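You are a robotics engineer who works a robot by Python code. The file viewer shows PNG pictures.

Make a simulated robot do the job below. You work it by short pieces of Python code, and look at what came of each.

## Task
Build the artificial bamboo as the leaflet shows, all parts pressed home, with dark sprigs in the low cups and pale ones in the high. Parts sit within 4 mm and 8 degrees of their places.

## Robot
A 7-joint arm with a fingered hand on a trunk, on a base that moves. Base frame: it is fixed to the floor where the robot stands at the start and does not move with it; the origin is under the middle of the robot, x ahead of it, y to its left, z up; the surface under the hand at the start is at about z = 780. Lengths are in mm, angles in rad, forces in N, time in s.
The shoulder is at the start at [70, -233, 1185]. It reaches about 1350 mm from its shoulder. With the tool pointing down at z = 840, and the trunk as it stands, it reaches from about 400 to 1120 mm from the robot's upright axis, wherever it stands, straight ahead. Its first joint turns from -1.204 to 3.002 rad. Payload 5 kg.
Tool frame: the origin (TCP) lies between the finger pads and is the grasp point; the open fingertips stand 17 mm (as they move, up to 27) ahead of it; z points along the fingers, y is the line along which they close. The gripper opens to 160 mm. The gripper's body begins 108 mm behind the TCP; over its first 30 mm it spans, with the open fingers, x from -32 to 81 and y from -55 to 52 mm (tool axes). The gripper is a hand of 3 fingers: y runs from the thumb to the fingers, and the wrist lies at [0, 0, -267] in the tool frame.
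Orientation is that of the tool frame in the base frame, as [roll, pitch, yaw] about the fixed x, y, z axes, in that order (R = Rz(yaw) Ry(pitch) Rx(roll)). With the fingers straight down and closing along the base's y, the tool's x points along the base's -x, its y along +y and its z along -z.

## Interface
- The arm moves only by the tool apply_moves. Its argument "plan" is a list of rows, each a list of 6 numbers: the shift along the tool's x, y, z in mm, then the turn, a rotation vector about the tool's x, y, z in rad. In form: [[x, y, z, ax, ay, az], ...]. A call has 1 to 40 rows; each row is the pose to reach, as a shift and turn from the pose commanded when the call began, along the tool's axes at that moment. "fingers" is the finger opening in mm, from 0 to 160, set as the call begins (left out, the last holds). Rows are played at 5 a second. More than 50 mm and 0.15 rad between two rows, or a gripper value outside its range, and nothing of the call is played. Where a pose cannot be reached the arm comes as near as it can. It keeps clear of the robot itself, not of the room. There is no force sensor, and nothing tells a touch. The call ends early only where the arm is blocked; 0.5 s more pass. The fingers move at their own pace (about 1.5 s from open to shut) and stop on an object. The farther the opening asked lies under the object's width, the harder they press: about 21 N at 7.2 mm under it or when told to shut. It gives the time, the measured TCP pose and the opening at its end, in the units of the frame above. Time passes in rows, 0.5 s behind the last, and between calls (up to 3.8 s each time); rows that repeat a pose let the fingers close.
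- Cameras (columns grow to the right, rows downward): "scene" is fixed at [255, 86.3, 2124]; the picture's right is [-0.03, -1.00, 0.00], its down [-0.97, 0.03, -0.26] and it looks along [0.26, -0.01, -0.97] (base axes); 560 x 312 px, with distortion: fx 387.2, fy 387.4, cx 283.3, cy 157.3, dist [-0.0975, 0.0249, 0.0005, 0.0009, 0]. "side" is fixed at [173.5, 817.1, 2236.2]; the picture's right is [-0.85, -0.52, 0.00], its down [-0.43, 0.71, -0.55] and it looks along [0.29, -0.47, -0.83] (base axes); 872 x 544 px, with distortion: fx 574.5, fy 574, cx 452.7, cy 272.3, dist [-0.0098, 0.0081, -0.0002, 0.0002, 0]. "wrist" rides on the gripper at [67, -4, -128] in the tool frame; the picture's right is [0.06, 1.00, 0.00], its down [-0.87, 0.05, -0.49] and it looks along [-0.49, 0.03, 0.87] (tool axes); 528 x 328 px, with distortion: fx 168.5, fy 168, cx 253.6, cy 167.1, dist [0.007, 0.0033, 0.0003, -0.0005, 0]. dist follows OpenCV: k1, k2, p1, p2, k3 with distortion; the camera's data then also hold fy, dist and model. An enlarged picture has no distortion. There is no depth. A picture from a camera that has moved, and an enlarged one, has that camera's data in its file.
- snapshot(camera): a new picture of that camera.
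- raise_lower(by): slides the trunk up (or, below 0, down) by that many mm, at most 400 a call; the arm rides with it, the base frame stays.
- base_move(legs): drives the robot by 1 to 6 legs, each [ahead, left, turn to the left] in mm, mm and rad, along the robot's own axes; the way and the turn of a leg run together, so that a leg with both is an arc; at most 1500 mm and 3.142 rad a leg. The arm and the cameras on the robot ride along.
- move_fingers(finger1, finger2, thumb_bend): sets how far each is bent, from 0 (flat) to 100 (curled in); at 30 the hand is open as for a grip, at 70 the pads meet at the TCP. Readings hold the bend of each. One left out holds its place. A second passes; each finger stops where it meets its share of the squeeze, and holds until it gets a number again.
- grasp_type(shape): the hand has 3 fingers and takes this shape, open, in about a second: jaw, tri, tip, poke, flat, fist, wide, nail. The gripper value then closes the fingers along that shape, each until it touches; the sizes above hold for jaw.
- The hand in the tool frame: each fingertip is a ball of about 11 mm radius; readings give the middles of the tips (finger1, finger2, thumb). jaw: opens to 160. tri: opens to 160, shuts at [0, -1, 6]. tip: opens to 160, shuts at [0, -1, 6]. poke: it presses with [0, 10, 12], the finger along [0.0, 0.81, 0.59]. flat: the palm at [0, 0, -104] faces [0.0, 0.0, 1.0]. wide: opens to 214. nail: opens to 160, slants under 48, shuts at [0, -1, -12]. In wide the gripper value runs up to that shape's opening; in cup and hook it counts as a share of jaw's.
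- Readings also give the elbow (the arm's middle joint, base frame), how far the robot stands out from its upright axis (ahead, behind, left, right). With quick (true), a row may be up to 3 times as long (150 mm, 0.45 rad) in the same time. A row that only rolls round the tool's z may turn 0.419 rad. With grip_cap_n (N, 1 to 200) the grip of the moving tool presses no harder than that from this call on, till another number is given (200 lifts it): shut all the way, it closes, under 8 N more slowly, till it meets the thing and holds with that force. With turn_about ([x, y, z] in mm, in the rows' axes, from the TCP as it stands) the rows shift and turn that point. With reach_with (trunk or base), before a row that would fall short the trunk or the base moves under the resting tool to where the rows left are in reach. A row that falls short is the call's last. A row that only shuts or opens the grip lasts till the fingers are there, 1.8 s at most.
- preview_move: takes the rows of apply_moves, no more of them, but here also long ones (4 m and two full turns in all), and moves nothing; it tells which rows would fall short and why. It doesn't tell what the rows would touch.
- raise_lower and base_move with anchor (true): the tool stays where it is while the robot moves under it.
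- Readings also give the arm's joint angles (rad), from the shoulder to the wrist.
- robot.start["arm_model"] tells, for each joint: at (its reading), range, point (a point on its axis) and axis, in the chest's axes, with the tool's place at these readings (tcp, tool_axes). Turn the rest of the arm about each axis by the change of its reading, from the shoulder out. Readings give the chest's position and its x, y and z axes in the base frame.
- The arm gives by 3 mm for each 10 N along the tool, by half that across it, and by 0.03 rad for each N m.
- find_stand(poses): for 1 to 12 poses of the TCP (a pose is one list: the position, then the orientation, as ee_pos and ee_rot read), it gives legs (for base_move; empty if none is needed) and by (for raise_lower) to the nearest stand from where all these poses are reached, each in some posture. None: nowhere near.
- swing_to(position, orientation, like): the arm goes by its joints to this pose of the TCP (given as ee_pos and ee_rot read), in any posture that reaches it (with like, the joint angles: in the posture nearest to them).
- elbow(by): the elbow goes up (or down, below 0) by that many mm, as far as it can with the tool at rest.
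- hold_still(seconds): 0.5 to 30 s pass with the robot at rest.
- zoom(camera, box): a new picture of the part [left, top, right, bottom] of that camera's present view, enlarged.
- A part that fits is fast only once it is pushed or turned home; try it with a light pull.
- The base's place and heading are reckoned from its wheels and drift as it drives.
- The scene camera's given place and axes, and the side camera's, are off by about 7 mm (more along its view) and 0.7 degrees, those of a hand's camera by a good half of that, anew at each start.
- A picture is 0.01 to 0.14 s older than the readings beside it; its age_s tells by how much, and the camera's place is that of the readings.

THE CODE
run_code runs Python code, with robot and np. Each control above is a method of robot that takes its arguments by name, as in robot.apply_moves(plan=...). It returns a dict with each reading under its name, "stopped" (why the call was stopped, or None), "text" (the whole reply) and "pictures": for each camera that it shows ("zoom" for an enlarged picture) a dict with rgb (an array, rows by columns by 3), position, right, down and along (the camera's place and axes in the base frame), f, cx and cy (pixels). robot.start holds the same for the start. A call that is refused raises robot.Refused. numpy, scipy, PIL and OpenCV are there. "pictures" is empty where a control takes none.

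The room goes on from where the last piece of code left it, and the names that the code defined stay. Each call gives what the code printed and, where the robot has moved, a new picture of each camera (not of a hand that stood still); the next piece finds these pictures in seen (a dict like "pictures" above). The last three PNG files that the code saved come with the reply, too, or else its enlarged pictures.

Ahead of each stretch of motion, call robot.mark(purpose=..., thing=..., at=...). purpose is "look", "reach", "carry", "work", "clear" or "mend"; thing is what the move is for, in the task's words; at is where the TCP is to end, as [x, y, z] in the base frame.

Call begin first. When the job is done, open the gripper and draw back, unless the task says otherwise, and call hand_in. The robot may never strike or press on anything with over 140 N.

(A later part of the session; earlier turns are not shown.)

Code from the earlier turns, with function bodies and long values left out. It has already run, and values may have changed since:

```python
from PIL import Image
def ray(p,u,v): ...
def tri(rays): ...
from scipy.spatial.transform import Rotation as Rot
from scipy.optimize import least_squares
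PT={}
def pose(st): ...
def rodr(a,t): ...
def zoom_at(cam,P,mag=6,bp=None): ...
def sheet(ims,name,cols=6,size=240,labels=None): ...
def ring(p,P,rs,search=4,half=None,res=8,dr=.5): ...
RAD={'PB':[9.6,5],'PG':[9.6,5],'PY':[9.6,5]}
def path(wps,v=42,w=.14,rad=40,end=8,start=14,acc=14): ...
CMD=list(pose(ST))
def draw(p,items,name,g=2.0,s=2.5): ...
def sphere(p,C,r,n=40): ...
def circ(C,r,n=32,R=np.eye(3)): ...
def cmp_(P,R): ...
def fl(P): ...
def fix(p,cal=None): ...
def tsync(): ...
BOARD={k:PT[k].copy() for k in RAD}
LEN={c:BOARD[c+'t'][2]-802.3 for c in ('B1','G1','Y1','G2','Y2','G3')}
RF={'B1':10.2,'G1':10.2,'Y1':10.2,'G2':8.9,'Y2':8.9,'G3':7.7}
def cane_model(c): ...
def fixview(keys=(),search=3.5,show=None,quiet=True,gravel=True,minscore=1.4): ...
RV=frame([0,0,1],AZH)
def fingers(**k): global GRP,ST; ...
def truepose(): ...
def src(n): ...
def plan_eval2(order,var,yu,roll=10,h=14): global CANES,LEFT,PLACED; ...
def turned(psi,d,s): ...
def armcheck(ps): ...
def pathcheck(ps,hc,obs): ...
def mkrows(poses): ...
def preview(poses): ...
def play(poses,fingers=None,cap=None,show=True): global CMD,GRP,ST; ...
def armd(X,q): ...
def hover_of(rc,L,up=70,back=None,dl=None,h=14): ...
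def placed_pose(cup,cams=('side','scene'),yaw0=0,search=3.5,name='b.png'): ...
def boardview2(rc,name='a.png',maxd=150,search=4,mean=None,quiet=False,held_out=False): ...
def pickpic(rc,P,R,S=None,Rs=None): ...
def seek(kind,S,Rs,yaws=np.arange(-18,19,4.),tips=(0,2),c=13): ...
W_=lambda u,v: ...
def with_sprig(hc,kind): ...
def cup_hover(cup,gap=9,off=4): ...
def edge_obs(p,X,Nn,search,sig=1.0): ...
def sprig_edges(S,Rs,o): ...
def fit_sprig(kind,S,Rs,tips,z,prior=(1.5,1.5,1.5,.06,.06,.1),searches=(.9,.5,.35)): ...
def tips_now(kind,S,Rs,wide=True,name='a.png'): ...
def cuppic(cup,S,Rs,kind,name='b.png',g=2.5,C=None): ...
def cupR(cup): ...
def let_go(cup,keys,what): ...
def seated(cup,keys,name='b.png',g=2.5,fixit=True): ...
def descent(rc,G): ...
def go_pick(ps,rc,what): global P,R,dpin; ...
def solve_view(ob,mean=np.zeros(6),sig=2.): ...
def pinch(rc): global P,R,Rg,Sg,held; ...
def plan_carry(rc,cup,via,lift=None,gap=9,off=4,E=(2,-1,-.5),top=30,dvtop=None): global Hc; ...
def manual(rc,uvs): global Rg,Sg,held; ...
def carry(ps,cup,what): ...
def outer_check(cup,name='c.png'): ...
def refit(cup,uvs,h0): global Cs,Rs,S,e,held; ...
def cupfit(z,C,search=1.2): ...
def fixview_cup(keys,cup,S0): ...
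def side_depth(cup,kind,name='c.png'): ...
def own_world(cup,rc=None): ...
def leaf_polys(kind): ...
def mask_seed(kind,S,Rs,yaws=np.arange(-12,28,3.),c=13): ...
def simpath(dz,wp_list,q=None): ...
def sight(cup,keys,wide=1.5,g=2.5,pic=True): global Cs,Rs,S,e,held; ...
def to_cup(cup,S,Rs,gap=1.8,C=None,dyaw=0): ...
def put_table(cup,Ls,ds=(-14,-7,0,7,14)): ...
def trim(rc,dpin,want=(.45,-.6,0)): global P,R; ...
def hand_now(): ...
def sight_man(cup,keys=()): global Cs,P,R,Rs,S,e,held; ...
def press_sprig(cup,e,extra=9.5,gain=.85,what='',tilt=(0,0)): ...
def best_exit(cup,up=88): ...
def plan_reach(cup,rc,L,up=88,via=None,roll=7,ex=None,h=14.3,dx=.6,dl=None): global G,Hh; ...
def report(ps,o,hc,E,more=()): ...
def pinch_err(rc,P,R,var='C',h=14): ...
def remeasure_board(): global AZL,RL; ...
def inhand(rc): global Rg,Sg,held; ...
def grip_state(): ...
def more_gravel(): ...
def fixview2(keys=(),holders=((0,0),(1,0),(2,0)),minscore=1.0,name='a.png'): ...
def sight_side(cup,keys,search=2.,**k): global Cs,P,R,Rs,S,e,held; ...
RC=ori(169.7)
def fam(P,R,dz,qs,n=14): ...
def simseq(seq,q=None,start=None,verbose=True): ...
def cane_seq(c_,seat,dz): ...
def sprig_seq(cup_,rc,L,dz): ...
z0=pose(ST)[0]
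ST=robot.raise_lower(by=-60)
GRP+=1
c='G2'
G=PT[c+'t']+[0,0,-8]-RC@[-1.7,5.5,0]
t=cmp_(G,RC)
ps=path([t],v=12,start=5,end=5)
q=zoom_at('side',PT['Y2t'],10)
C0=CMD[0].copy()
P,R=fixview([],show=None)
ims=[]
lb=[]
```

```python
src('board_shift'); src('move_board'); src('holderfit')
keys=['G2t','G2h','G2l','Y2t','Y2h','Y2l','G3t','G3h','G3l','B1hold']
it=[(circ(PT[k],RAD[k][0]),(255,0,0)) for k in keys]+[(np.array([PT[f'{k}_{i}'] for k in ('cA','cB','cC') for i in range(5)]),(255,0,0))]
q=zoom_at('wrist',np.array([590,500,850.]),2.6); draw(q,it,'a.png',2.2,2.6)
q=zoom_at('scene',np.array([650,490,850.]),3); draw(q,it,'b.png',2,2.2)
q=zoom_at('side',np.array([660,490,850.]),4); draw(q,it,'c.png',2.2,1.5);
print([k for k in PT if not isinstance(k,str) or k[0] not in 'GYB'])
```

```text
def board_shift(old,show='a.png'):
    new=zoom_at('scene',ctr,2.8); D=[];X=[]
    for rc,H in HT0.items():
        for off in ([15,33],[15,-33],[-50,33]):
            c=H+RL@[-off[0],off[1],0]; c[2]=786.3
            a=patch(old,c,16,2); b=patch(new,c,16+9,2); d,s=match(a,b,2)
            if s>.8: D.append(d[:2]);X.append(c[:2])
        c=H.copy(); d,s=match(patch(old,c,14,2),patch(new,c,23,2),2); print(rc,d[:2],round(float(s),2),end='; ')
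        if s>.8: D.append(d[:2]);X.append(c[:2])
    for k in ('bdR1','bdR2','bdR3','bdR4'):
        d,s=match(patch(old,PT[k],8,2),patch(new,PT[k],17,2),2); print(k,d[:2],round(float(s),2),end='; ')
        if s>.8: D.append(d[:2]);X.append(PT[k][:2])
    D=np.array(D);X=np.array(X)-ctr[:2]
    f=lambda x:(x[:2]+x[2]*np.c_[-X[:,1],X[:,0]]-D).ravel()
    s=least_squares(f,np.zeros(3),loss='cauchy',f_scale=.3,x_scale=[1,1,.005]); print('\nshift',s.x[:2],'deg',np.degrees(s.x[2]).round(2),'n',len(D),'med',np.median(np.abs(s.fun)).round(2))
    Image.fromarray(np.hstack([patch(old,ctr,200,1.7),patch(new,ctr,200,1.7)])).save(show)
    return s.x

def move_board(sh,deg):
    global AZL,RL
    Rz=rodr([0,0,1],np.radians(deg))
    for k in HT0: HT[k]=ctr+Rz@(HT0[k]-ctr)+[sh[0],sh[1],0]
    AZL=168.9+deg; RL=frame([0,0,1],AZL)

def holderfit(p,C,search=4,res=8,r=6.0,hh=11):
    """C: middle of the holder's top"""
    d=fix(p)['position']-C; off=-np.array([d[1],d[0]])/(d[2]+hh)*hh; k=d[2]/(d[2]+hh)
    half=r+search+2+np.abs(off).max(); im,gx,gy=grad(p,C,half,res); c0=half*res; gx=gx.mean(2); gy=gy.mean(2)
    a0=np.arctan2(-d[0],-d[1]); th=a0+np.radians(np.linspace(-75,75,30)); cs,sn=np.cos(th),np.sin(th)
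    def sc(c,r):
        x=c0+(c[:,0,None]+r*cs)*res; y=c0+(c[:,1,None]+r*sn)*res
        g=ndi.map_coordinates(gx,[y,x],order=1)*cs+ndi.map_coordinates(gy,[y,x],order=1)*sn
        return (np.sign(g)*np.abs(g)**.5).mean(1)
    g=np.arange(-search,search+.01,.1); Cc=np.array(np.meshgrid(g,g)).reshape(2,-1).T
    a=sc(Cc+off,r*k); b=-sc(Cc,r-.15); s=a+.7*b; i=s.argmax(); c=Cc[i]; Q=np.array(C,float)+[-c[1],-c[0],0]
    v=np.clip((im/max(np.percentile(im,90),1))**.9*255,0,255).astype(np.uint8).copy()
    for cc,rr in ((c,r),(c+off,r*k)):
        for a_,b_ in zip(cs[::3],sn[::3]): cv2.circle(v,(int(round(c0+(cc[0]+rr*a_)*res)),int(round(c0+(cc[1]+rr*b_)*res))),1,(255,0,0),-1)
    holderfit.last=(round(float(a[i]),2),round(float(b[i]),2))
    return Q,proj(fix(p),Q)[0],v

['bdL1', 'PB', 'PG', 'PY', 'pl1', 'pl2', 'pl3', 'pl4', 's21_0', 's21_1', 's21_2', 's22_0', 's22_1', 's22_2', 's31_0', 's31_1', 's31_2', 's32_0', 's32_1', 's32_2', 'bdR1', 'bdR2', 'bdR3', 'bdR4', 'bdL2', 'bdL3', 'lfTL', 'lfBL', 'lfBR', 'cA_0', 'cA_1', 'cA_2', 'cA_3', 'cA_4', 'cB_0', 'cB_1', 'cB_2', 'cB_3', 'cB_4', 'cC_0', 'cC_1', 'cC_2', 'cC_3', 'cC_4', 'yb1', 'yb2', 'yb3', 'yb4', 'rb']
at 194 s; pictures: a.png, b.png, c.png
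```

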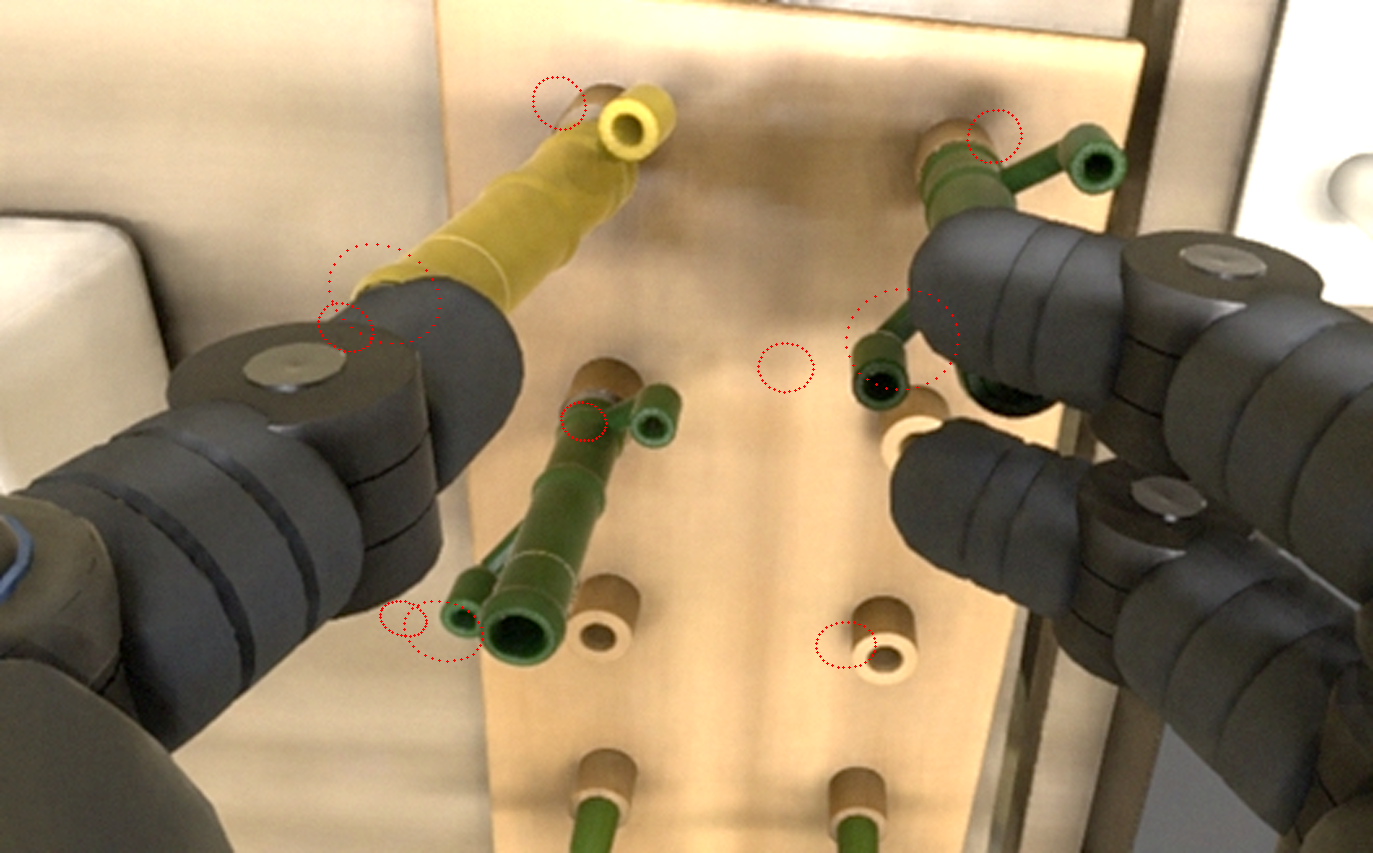

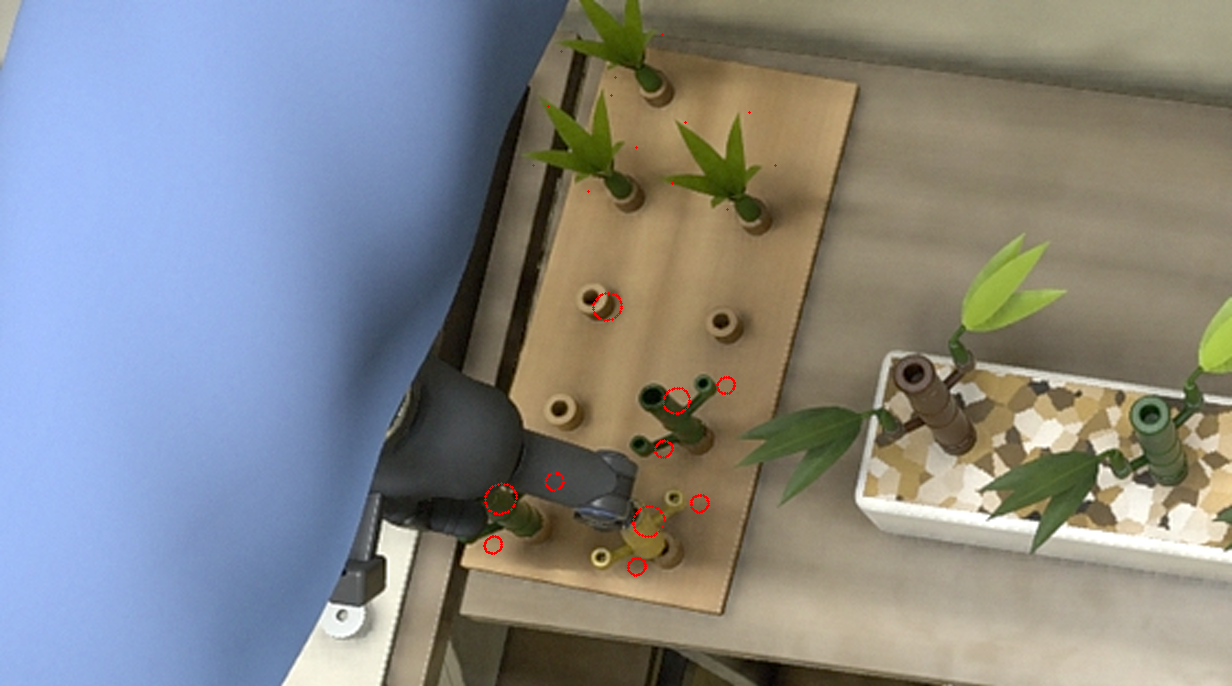

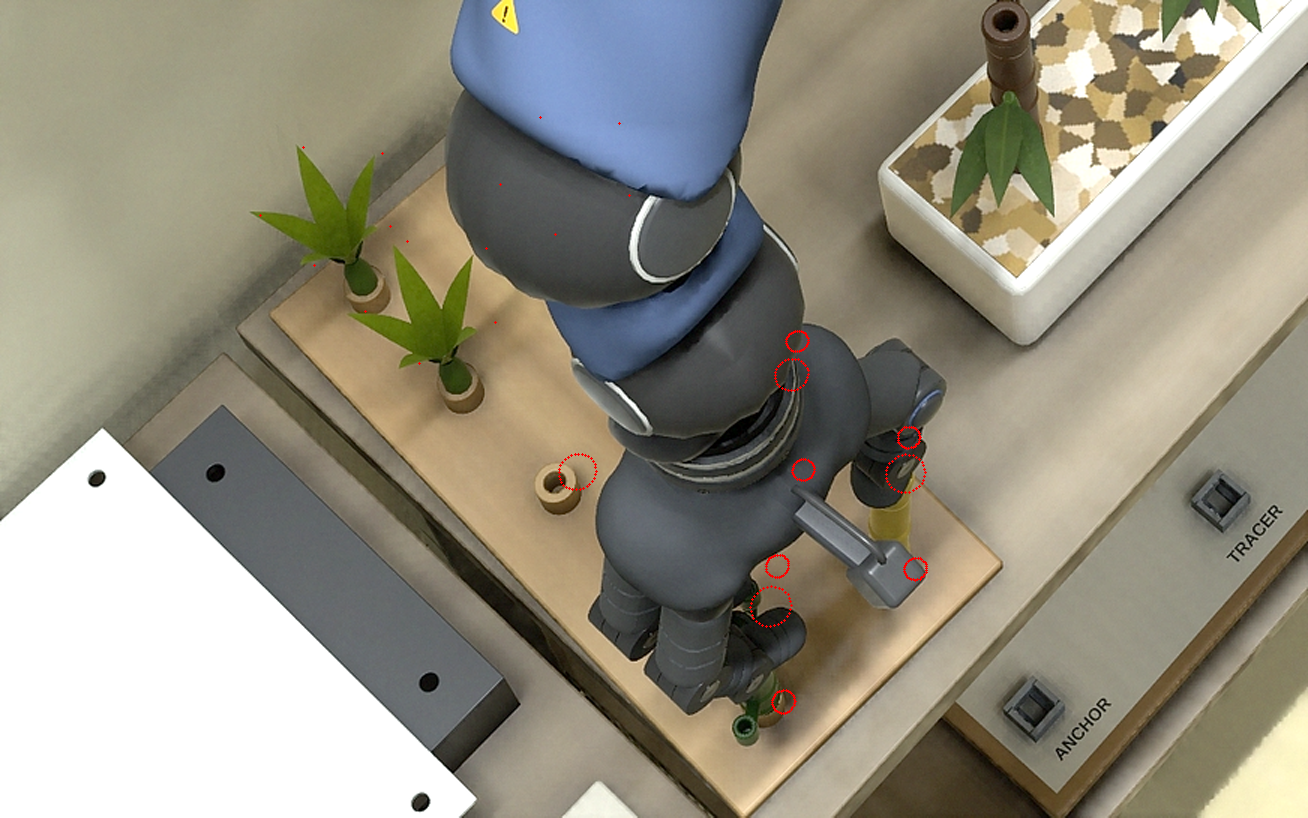

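```python
print({k:np.round(v,1).tolist() for k,v in BOARD.items()}, PT['bdL1'],PT['bdL2'],PT['bdL3'])
OLD={k:PT[k].copy() for k in PT}
HC={'B1':np.array([688.5,519.3,802.3]),'G1':np.r_[BOARD['G1t'][:2],802.3],'Y1':np.r_[BOARD['Y1t'][:2],802.3]}
def mv(X,x): c_=np.array([650,490,0.]); return c_+rodr([0,0,1],x[2])@(X-c_)+[x[0],x[1],0]
x0=np.array([1.5,11,-.03]); ims=[];lb=[]; D=[]
for k,X,rs,cams in [(k+'hold',HC[k],[8,5],('scene','wrist','side')) for k in HC]+[(k,OLD[k],RAD[k],('scene','wrist')) for k in ('G3t','G3h','G3l','Y2h','Y2l')]+[(k,OLD[k],RAD[k],('wrist','side')) for k in ('G2h','G2l')]:
    for cam in cams:
        X1=mv(X,x0)+([0,5,0] if k=='Y2l' else 0); p=zoom_at(cam,X1,6); Q,uv,v=ring(p,X1,rs,6); ims.append(v); lb.append(k+cam[:2]); print(k,cam,Q-X,ring.last)
        if ring.last[1]>1.1: D.append((k,cam,X,Q,ray(fix(p),*uv)))
sheet(ims,'a.png',8,170,lb)
```

```text
{'PB': [591.1, 311.4, 866.7], 'PG': [569.9, 198.0, 866.7], 'PY': [548.6, 84.7, 866.5], 'B1t': [688.5, 519.3, 912.8], 'B1h': [702.6, 499.6, 889.3], 'B1l': [674.3, 539.1, 866.7], 'G1t': [675.2, 444.1, 899.0], 'G1h': [689.2, 424.5, 875.7], 'G1l': [661.5, 463.9, 851.8], 'Y1t': [623.1, 530.7, 893.2], 'Y1h': [637.0, 511.1, 869.8], 'Y1l': [609.3, 550.5, 846.1], 'G2t': [557.8, 542.1, 889.0], 'G2h': [571.7, 522.4, 866.0], 'G2l': [544.1, 561.8, 841.8], 'Y2t': [544.7, 467.0, 881.1], 'Y2h': [558.7, 447.3, 857.8], 'Y2l': [531.0, 486.7, 833.7], 'G3t': [609.9, 455.5, 878.8], 'G3h': [623.9, 435.9, 855.8], 'G3l': [596.2, 475.3, 831.8], 'B1hold': [688.5, 519.3, 802.0]} [511.88 435.42 784.57] [537.75 581.95 785.01] [826.37 381.26 784.94]
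B1hold scene [5.51 9.33 0.  ] (array([8.5, 4.7]), np.float64(1.86))
B1hold wrist [6.01 9.93 0.  ] (array([8.5, 4.6]), np.float64(1.8))
B1hold side [5.11 8.93 0.  ] (array([8.5, 4.9]), np.float64(2.02))
G1hold scene [ 1.56 10.01  0.  ] (array([8.5, 4.7]), np.float64(1.8))
G1hold wrist [ 2.26 10.36  0.  ] (array([8.5, 4.6]), np.float64(1.67))
G1hold side [-1.74 12.01  0.  ] (array([8.5, 4.5]), np.float64(0.28))
Y1hold scene [ 6.08 12.49  0.  ] (array([8.5, 4.8]), np.float64(1.91))
Y1hold wrist [ 6.48 12.89  0.  ] (array([8.5, 4.5]), np.float64(1.07))
Y1hold side [ 6.53 17.79  0.  ] (array([8.1, 5.3]), np.float64(0.25))
G3t scene [ 2.18 12.77  0.  ] (array([6.4, 5.2]), np.float64(1.82))
G3t wrist [ 2.98 13.12  0.  ] (array([6.4, 5.2]), np.float64(1.54))
G3h scene [ 1.19 12.11  0.  ] (array([4.2, 2.9]), np.float64(1.78))
G3h wrist [ 1.84 12.66  0.  ] (array([4.4, 2.4]), np.float64(1.55))
G3l scene [ 3.18 13.22  0.  ] (array([4.1, 3. ]), np.float64(1.57))
G3l wrist [ 3.43 14.02  0.  ] (array([4.4, 2.9]), np.float64(1.84))
Y2h scene [ 3.76 13.41  0.  ] (array([4.5, 2.9]), np.float64(1.85))
Y2h wrist [-4.54  7.36  0.  ] (array([4.1, 2.9]), np.float64(0.44))
Y2l scene [ 5.65 19.32  0.  ] (array([5. , 2.8]), np.float64(2.2))
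Y2l wrist [ 0.95 15.82  0.  ] (array([4.2, 2.4]), np.float64(0.64))
G2h wrist [ 5.51 15.58  0.  ] (array([4.3, 3. ]), np.float64(1.62))
G2h side [-1.19 19.48  0.  ] (array([4.5, 2.4]), np.float64(0.67))
G2l wrist [ 7.85 17.69  0.  ] (array([4.4, 2.9]), np.float64(1.86))
G2l side [ 7.65 16.34  0.  ] (array([4.3, 3.1]), np.float64(2.16))
at 194 s; pictures: a.png
```

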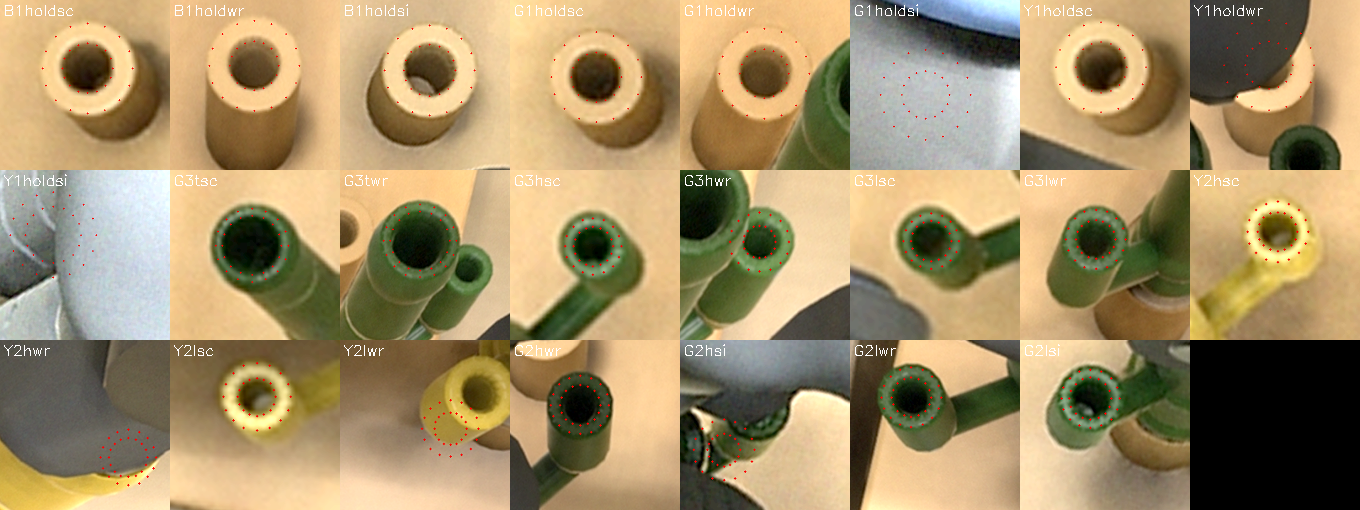

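```python
use=[d for d in D if d[0][:2] not in ('Y2',) and (d[0][:2]!='G2')]
f=lambda x:np.concatenate([(mv(X,x)-Q)[:2] for k,cam,X,Q,r in use]); s=least_squares(f,x0,x_scale=[1,1,.005]); xb=s.x; print(xb[:2],np.degrees(xb[2]),s.fun.round(1))
for k in OLD:
    if isinstance(k,str) and (k[:2] in ('G2','Y2','G3','cA','cB','cC') or k=='B1hold' or k[:3]=='bdL'): PT[k]=mv(OLD[k],xb)
for k in HC: PT[k+'hold']=mv(HC[k],xb); RAD[k+'hold']=[8.4,4.7]
for k,cam,X,Q,r in D: print(k,cam,Q-mv(X,xb))
X=PT['Y2l']+[0,3,0]; p=zoom_at('wrist',X,6); Q,uv,v=ring(p,X,RAD['Y2l'],7); print(Q-PT['Y2l'],ring.last)
rs_=[d[4] for d in D if d[0]=='Y2l' and d[1]=='scene'][0]; Xt,e_=tri([rs_,ray(fix(p),*uv)]); print('Y2l tri',Xt-PT['Y2l'],e_)
F0=np.r_[PT['Y2t'][:2],802.3]
it=[(circ(PT[k],RAD[k][0]),(255,0,0)) for k in ('Y2t','Y2h','Y2l')]+[(circ(F0,8.5),(255,0,0))]
a=draw(zoom_at('wrist',F0+[0,0,30],6),it,None,2,2.5)[:816,200:1100]; b=draw(zoom_at('scene',F0+[0,0,30],12),it,None,1.8,2.6)[:816,400:1000]
h=min(a.shape[0],b.shape[0]); Image.fromarray(np.hstack([a[:h],b[:h]])).save('a.png')
draw(zoom_at('side',F0+[0,0,30],14),it,'b.png',2.4,1.3); print(P+R@np.array(ST['fingertips'][2]))
```

```text
[ 4.09 11.17] -2.654936666520392 [-0.1  0.  -0.6 -0.6  0.3  0.4  0.4  0.  -0.3 -0.3 -0.1 -0.1  0.4  0.3 -0.4 -0.   0.4  0.3 -0.2 -0.2  0.3  0.5  0.  -0.3]
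B1hold scene [ 0.1  -0.03  0.  ]
B1hold wrist [0.6  0.57 0.  ]
B1hold side [-0.3  -0.43  0.  ]
G1hold scene [-0.38 -0.04  0.  ]
G1hold wrist [0.32 0.31 0.  ]
Y1hold scene [0.08 0.11 0.  ]
G3t scene [-0.35 -0.3   0.  ]
G3t wrist [0.45 0.05 0.  ]
G3h scene [-0.43 -0.33  0.  ]
G3h wrist [0.22 0.22 0.  ]
G3l scene [-0.29 -0.46  0.  ]
G3l wrist [-0.04  0.34  0.  ]
Y2h scene [ 1.55 -2.04  0.  ]
Y2l scene [1.59 2.63 0.  ]
G2h wrist [-0.17  0.82  0.  ]
G2l wrist [0.32 1.69 0.  ]
G2l side [0.12 0.34 0.  ]
[ 2.15 -4.2   0.  ] (array([5.1, 2.6]), np.float64(1.15))
Y2l tri [-1.19 -1.52 12.94] [0.03749739221989409, 0.037497392220037166]
[545.96 484.59 905.97]
at 194 s; pictures: a.png, b.png
```

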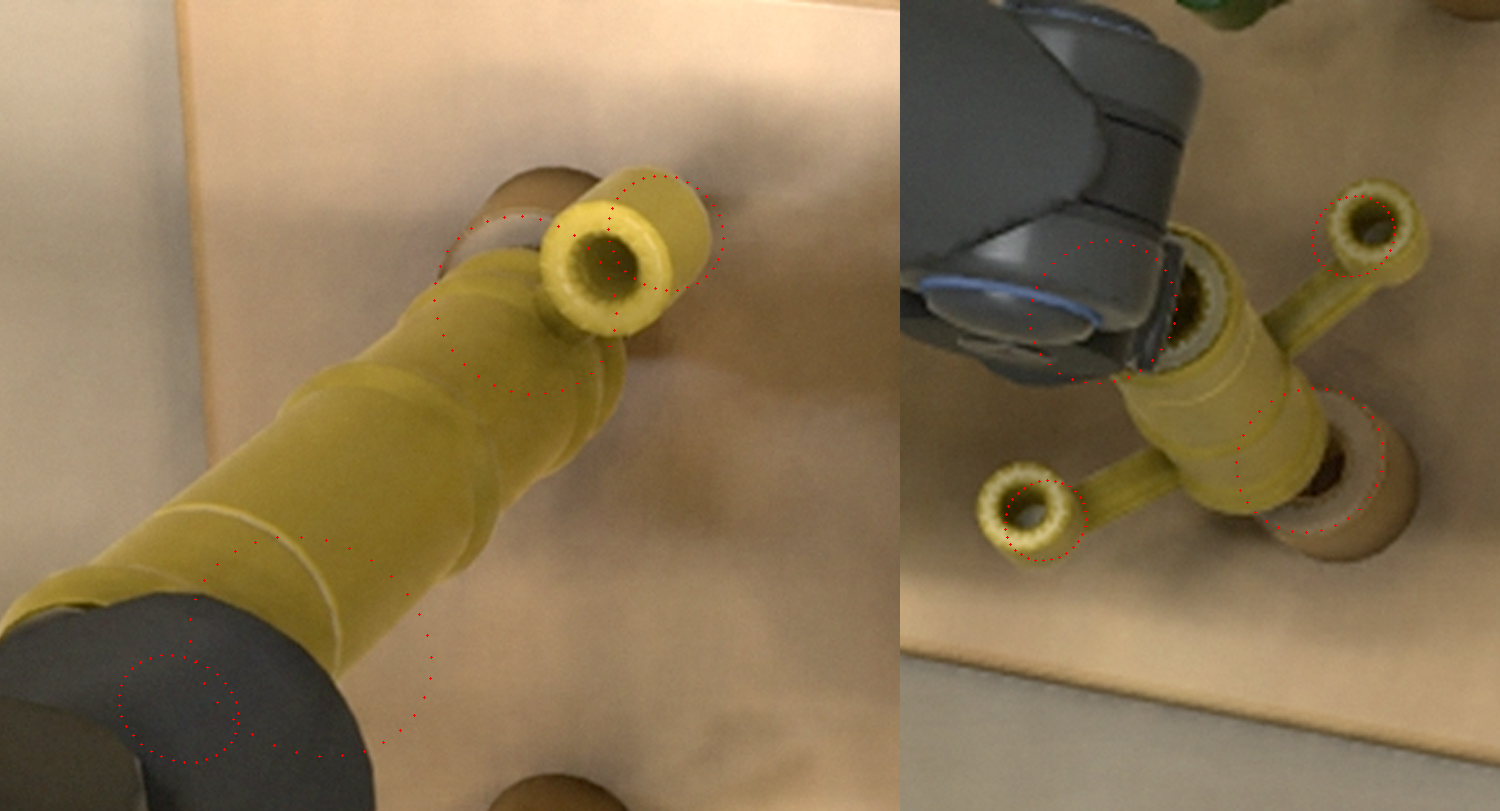

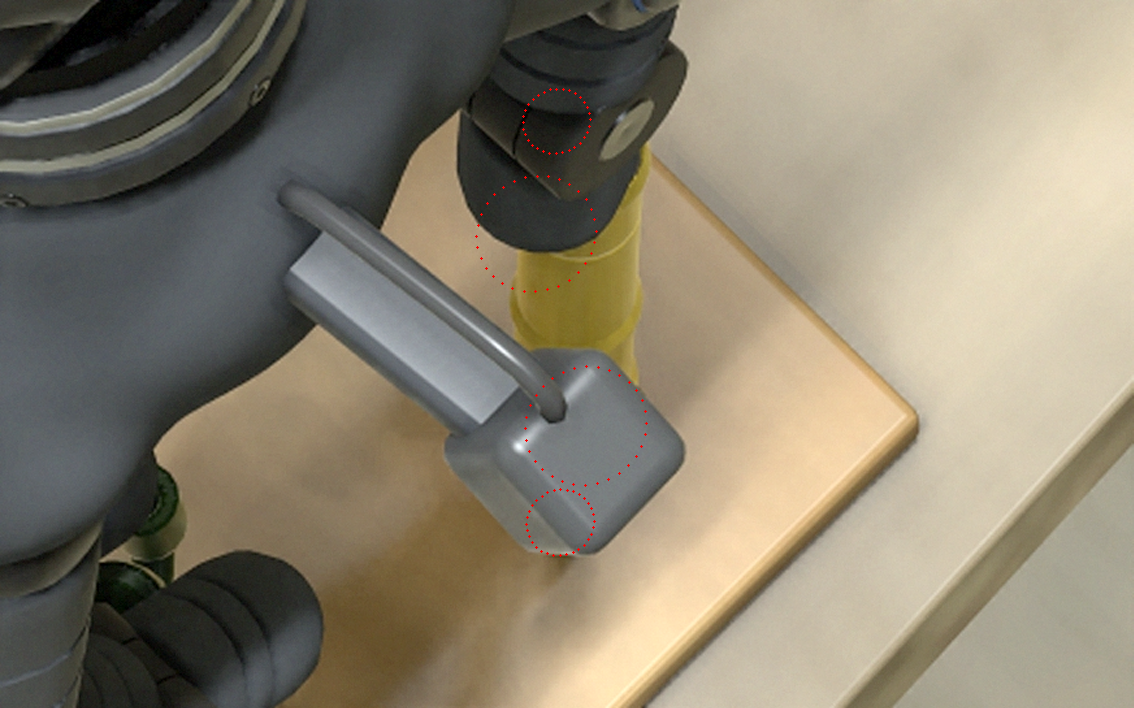

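```python
Mo=cane_model('Y2'); print(Mo,RV)
obs=[]; ims=[];lb=[]
Xl=Xt.copy()
for cam in ('wrist','scene'):
    p=zoom_at(cam,Xl,6); Q,uv,v=ring(p,Xl,RAD['Y2l'],2); ims.append(v); lb.append('l'+cam); print(cam,Q-Xl,ring.last); obs.append((Mo['l'],ray(fix(p),*uv)))
obs.append((Mo['h'],[d[4] for d in D if d[0]=='Y2h' and d[1]=='scene'][0]))
p=zoom_at('scene',F0+[0,0,50],12); draw(p,[],'a.png',2.2,2.6); pS=p
pW=zoom_at('wrist',np.array([547,476,893.]),7); draw(pW,[],'b.png',4,2.6)
pD=zoom_at('side',np.array([547,476,893.]),24); draw(pD,[],'c.png',5,1.3);
```

```text
{'t': array([0., 0., 0.]), 'h': array([ 24.3 ,   0.  , -23.25]), 'l': array([-24.3 ,   0.  , -47.33]), 'f': array([  0.  ,   0.  , -75.46])} [[ 0.56  0.83  0.  ]
 [-0.83  0.56  0.  ]
 [ 0.   -0.    1.  ]]
wrist [ 0.1 -1.1  0. ] (array([5. , 2.7]), np.float64(2.13))
scene [0.1 0.1 0. ] (array([4.9, 2.8]), np.float64(2.18))
at 194 s; pictures: a.png, b.png, c.png
```

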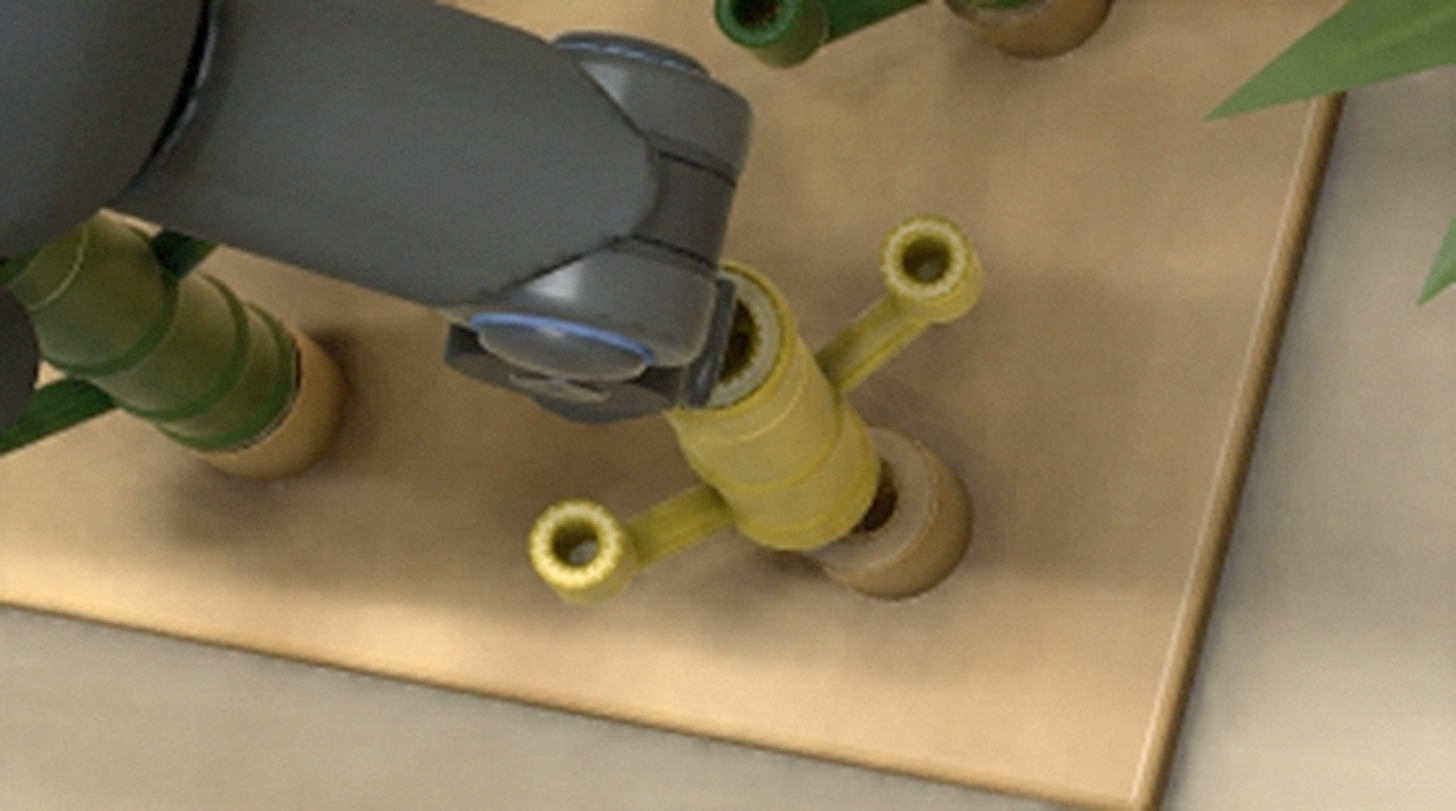

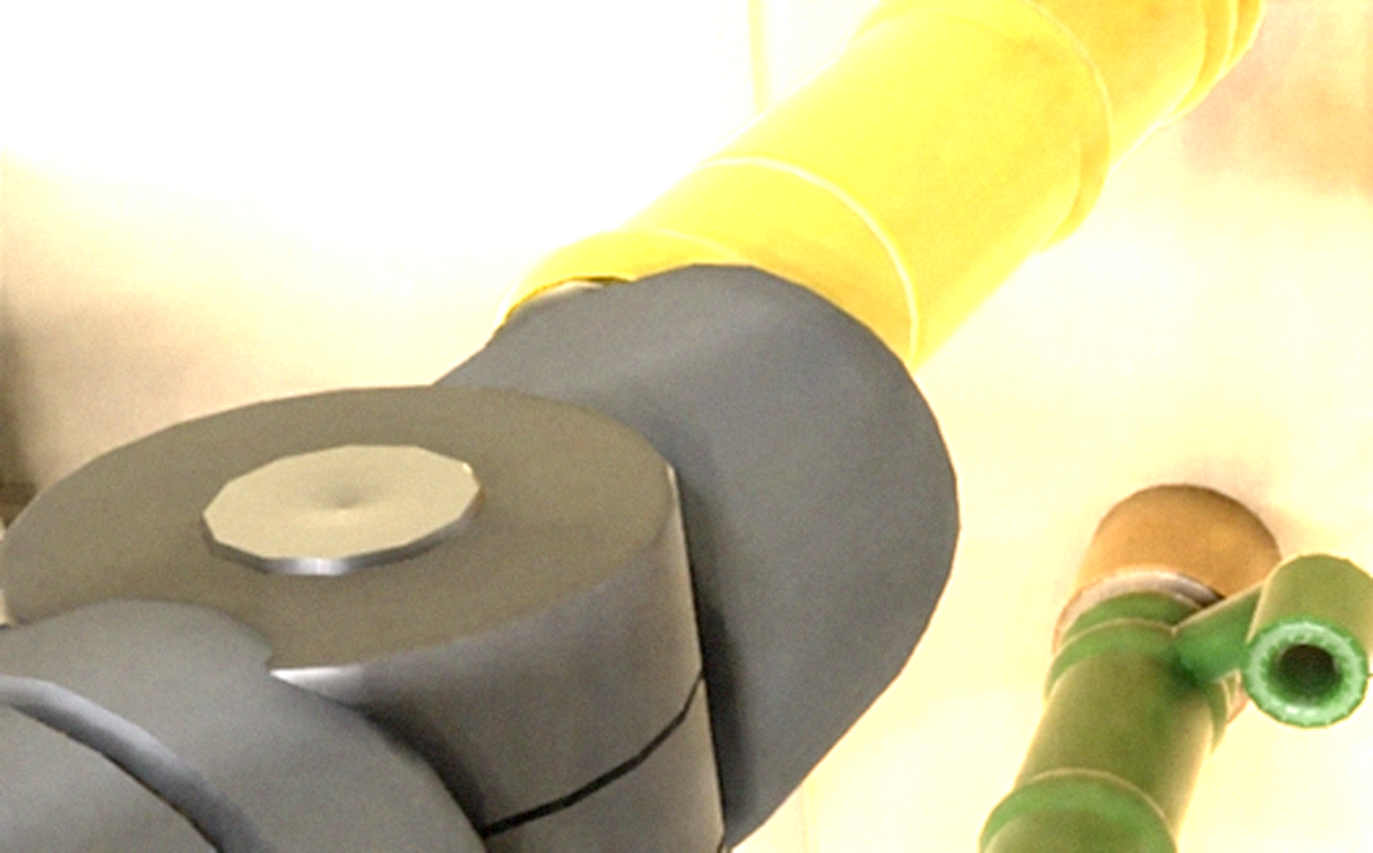

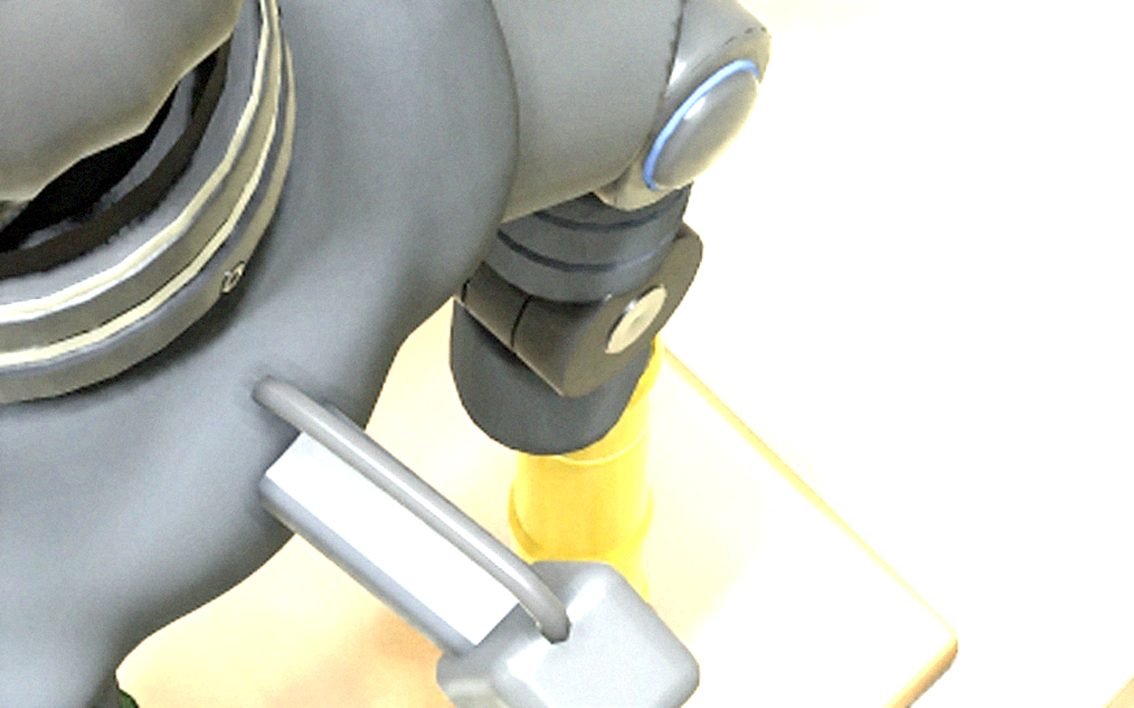

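```python
def rr(p,u,v,s): return ray(fix(p),(u+.5)/s-.5,(v+.5)/s-.5)
ob=obs+[(Mo['t'],rr(pS,716,337,2.6)),(Mo['f'],rr(pS,806,478,2.6))]
def Tc(x): return np.array([548,478,892.])+x[:3],Rot.from_rotvec(x[3:]).as_matrix()@RV
def res(x):
    T,R_c=Tc(x); return np.concatenate([np.cross(T+R_c@m-o,d) for m,(o,d) in ob])
s=least_squares(res,np.zeros(6),x_scale=[1,1,1,.01,.01,.01]); T,Rc=Tc(s.x); print(s.fun.round(2))
th=P+R@np.array(ST['fingertips'][2])
print('top',T,'tilt',np.degrees(Rc[:2,2]),'yaw',np.degrees(np.arctan2(Rc[1,0],Rc[0,0])),'foot',T+Rc@[0,0,-LEN['Y2']]-F0,'peg tip',T+Rc@[0,0,-LEN['Y2']-13]-F0,'thumb in cane axes',Rc.T@(th-T),th-T)
def cdraw(T,Rc,c):
    M=cane_model(c); return [(circ(T,RF[c]-1.2,24,Rc),(255,0,0)),(circ(T,4.8,16,Rc),(255,0,0)),(circ(T+Rc@M['h'],4.8,16,Rc),(255,0,0)),(circ(T+Rc@M['l'],4.8,16,Rc),(255,0,0)),(circ(T+Rc@M['f'],RF[c],24,Rc),(0,0,255)),(circ(T+Rc@[0,0,-LEN[c]-12],4,16,Rc),(255,0,255))]
it=cdraw(T,Rc,'Y2')+[(circ(F0,8.5),(0,255,255)),(circ(F0,4.8),(0,255,255))]
draw(pS,it+[(sphere(pS,th,11),(0,255,0))],'a.png',2.2,2.6)
q=zoom_at('wrist',F0+[0,0,55],5); draw(q,it+[(sphere(q,th,11),(0,255,0))],'b.png',2.2,2.6)
draw(pD,it+[(sphere(pD,th,11),(0,255,0))],'c.png',3,1.3);
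```

```text
[-0.01 -0.18  0.04  0.36 -0.23  0.    0.79 -0.15  0.15 -0.69  0.26 -0.08 -0.48  0.3  -0.02]
top [546.59 473.78 891.86] tilt [-0.47 -8.96] yaw -55.74993788866653 foot [-0.63  3.04 11.77] peg tip [-0.52  5.07 -1.07] thumb in cane axes [-10.99   6.75  12.25] [-0.63 10.81 14.11]
at 194 s; pictures: a.png, b.png, c.png
```

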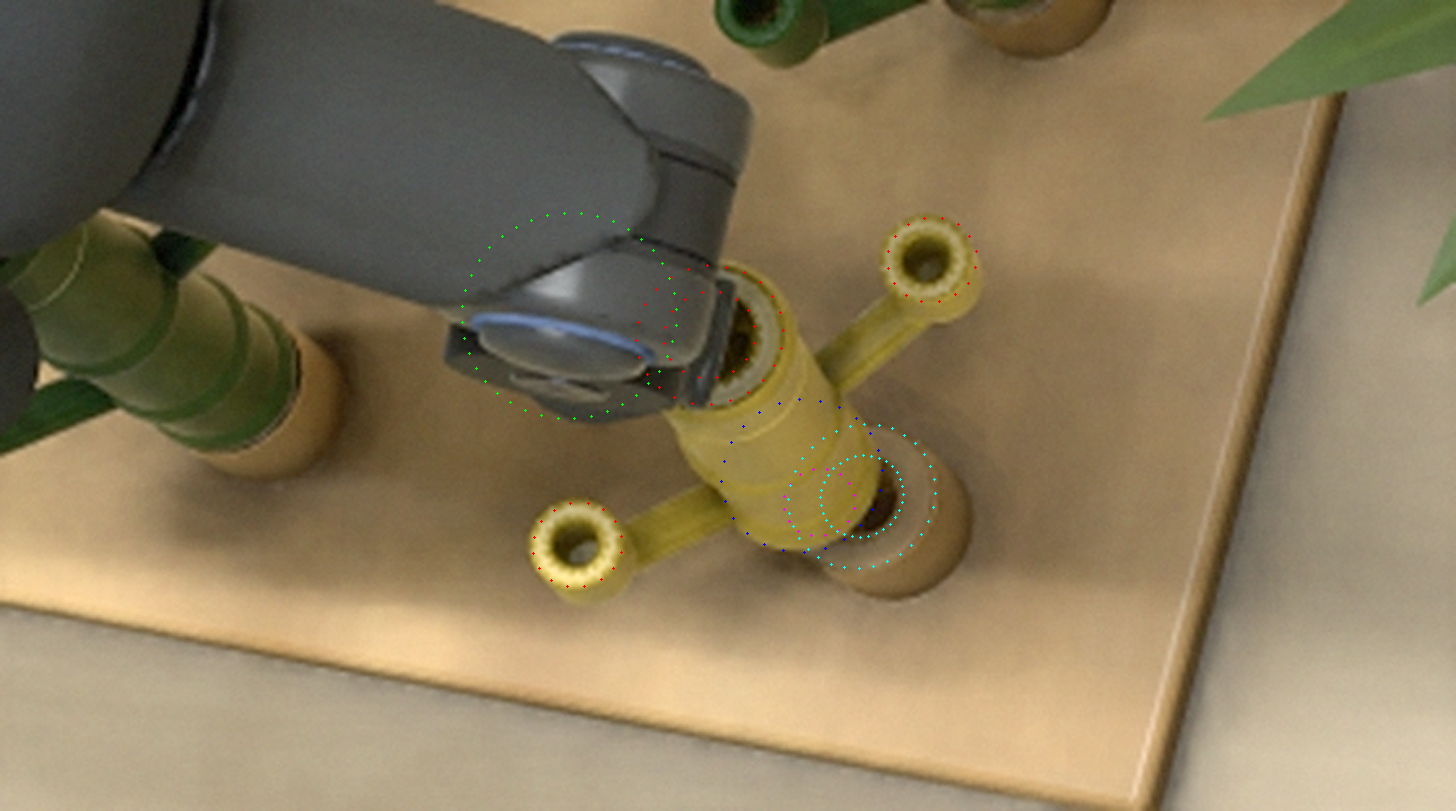

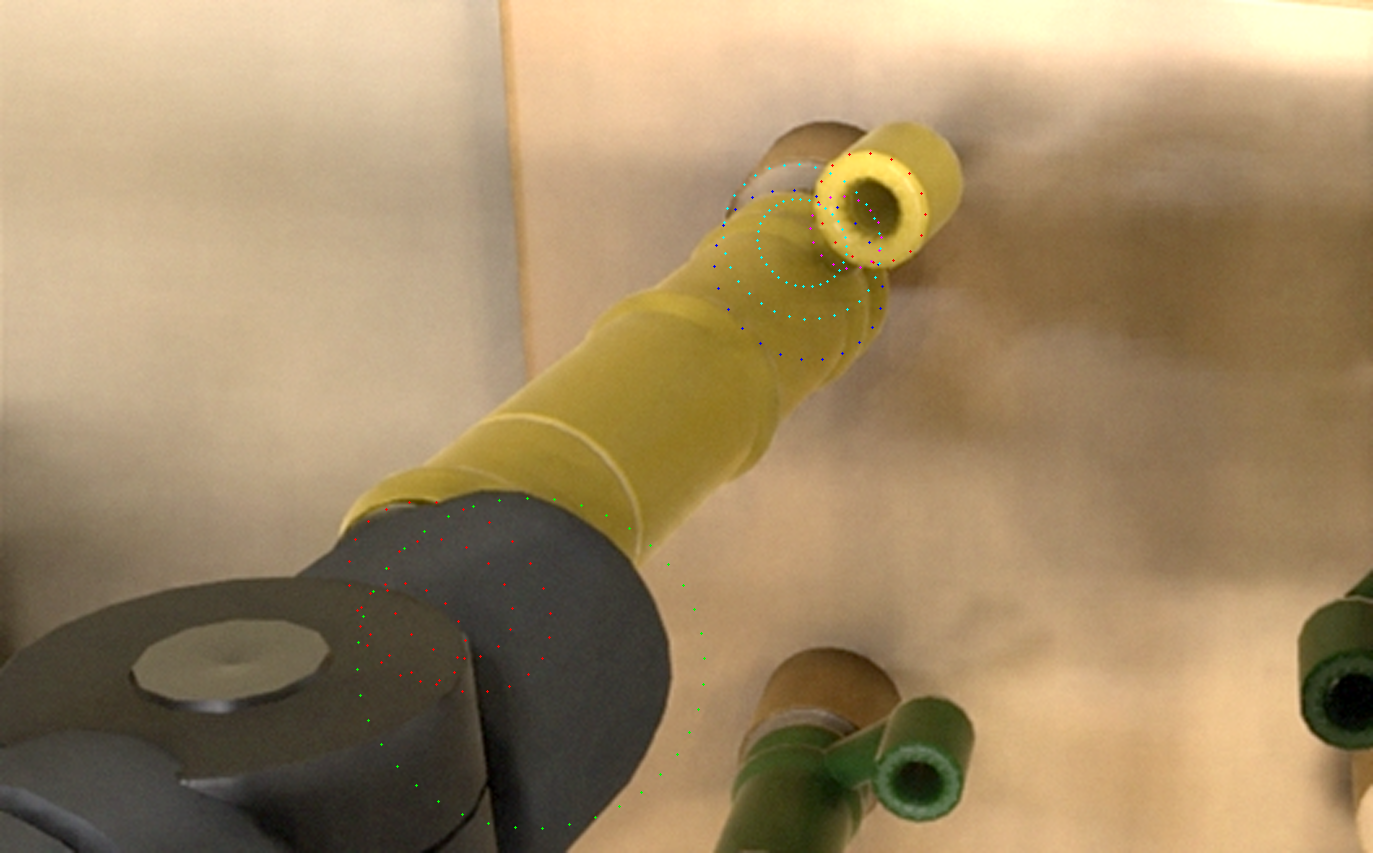

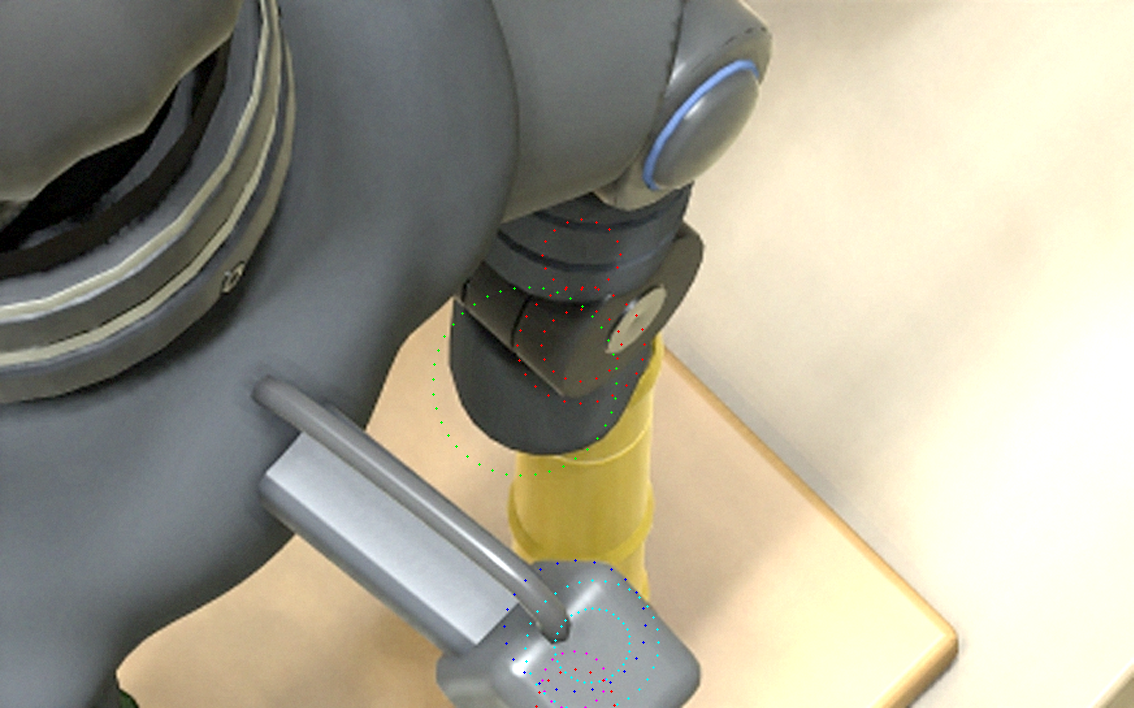

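```python
sn=robot.snapshot(camera='wrist'); print({k:sn[k] for k in sn if k in ('t','bend','fingertips','ee_pos','ee_rot')})
def swing(piv,rv,d=(0,0,0),n=4):
    P,R=truepose(); out=[]
    for f in np.arange(1,n+1)/n:
        Dm=Rot.from_rotvec(np.array(rv)*f).as_matrix(); out.append((CMD[0]+(piv+Dm@(P-piv)-P)+np.array(d)*f,Dm@CMD[1]))
    return out
ax_=np.cross(Rc[:,2],[0,0,1.]); ax_/=np.linalg.norm(ax_); tip=T+Rc@[0,0,-LEN['Y2']-12]; piv=tip+Rc[:,2]*32
ps=swing(piv,ax_*np.radians(4),(0,0,-.2)); print(ax_,piv-F0,ps[-1][0]-CMD[0])
Dm=ps[-1][1]@CMD[1].T
for t_ in ST['fingertips']: X=piv+Dm@(P+R@np.array(t_)-piv); print(X,'to G2 top',X-PT['G2t'])
print(preview(ps))
```

```text
{}
[-1.    0.05  0.  ] [-0.79 -0.09 31.53] [ 0.27  5.09 -4.22]
[543.72 559.25 901.94] to G2 top [-20.66   1.77  12.95]
[573.08 553.04 901.47] to G2 top [ 8.71 -4.45 12.48]
[546.22 489.61 905.69] to G2 top [-18.16 -67.87  16.7 ]
every row is in reach
fingertips at the last pose, as now bent (base frame): [[543.0, 557.0, 901.0], [572.0, 552.0, 901.0], [545.0, 486.0, 905.0]]
at 194 s; pictures: scene, wrist, side
```

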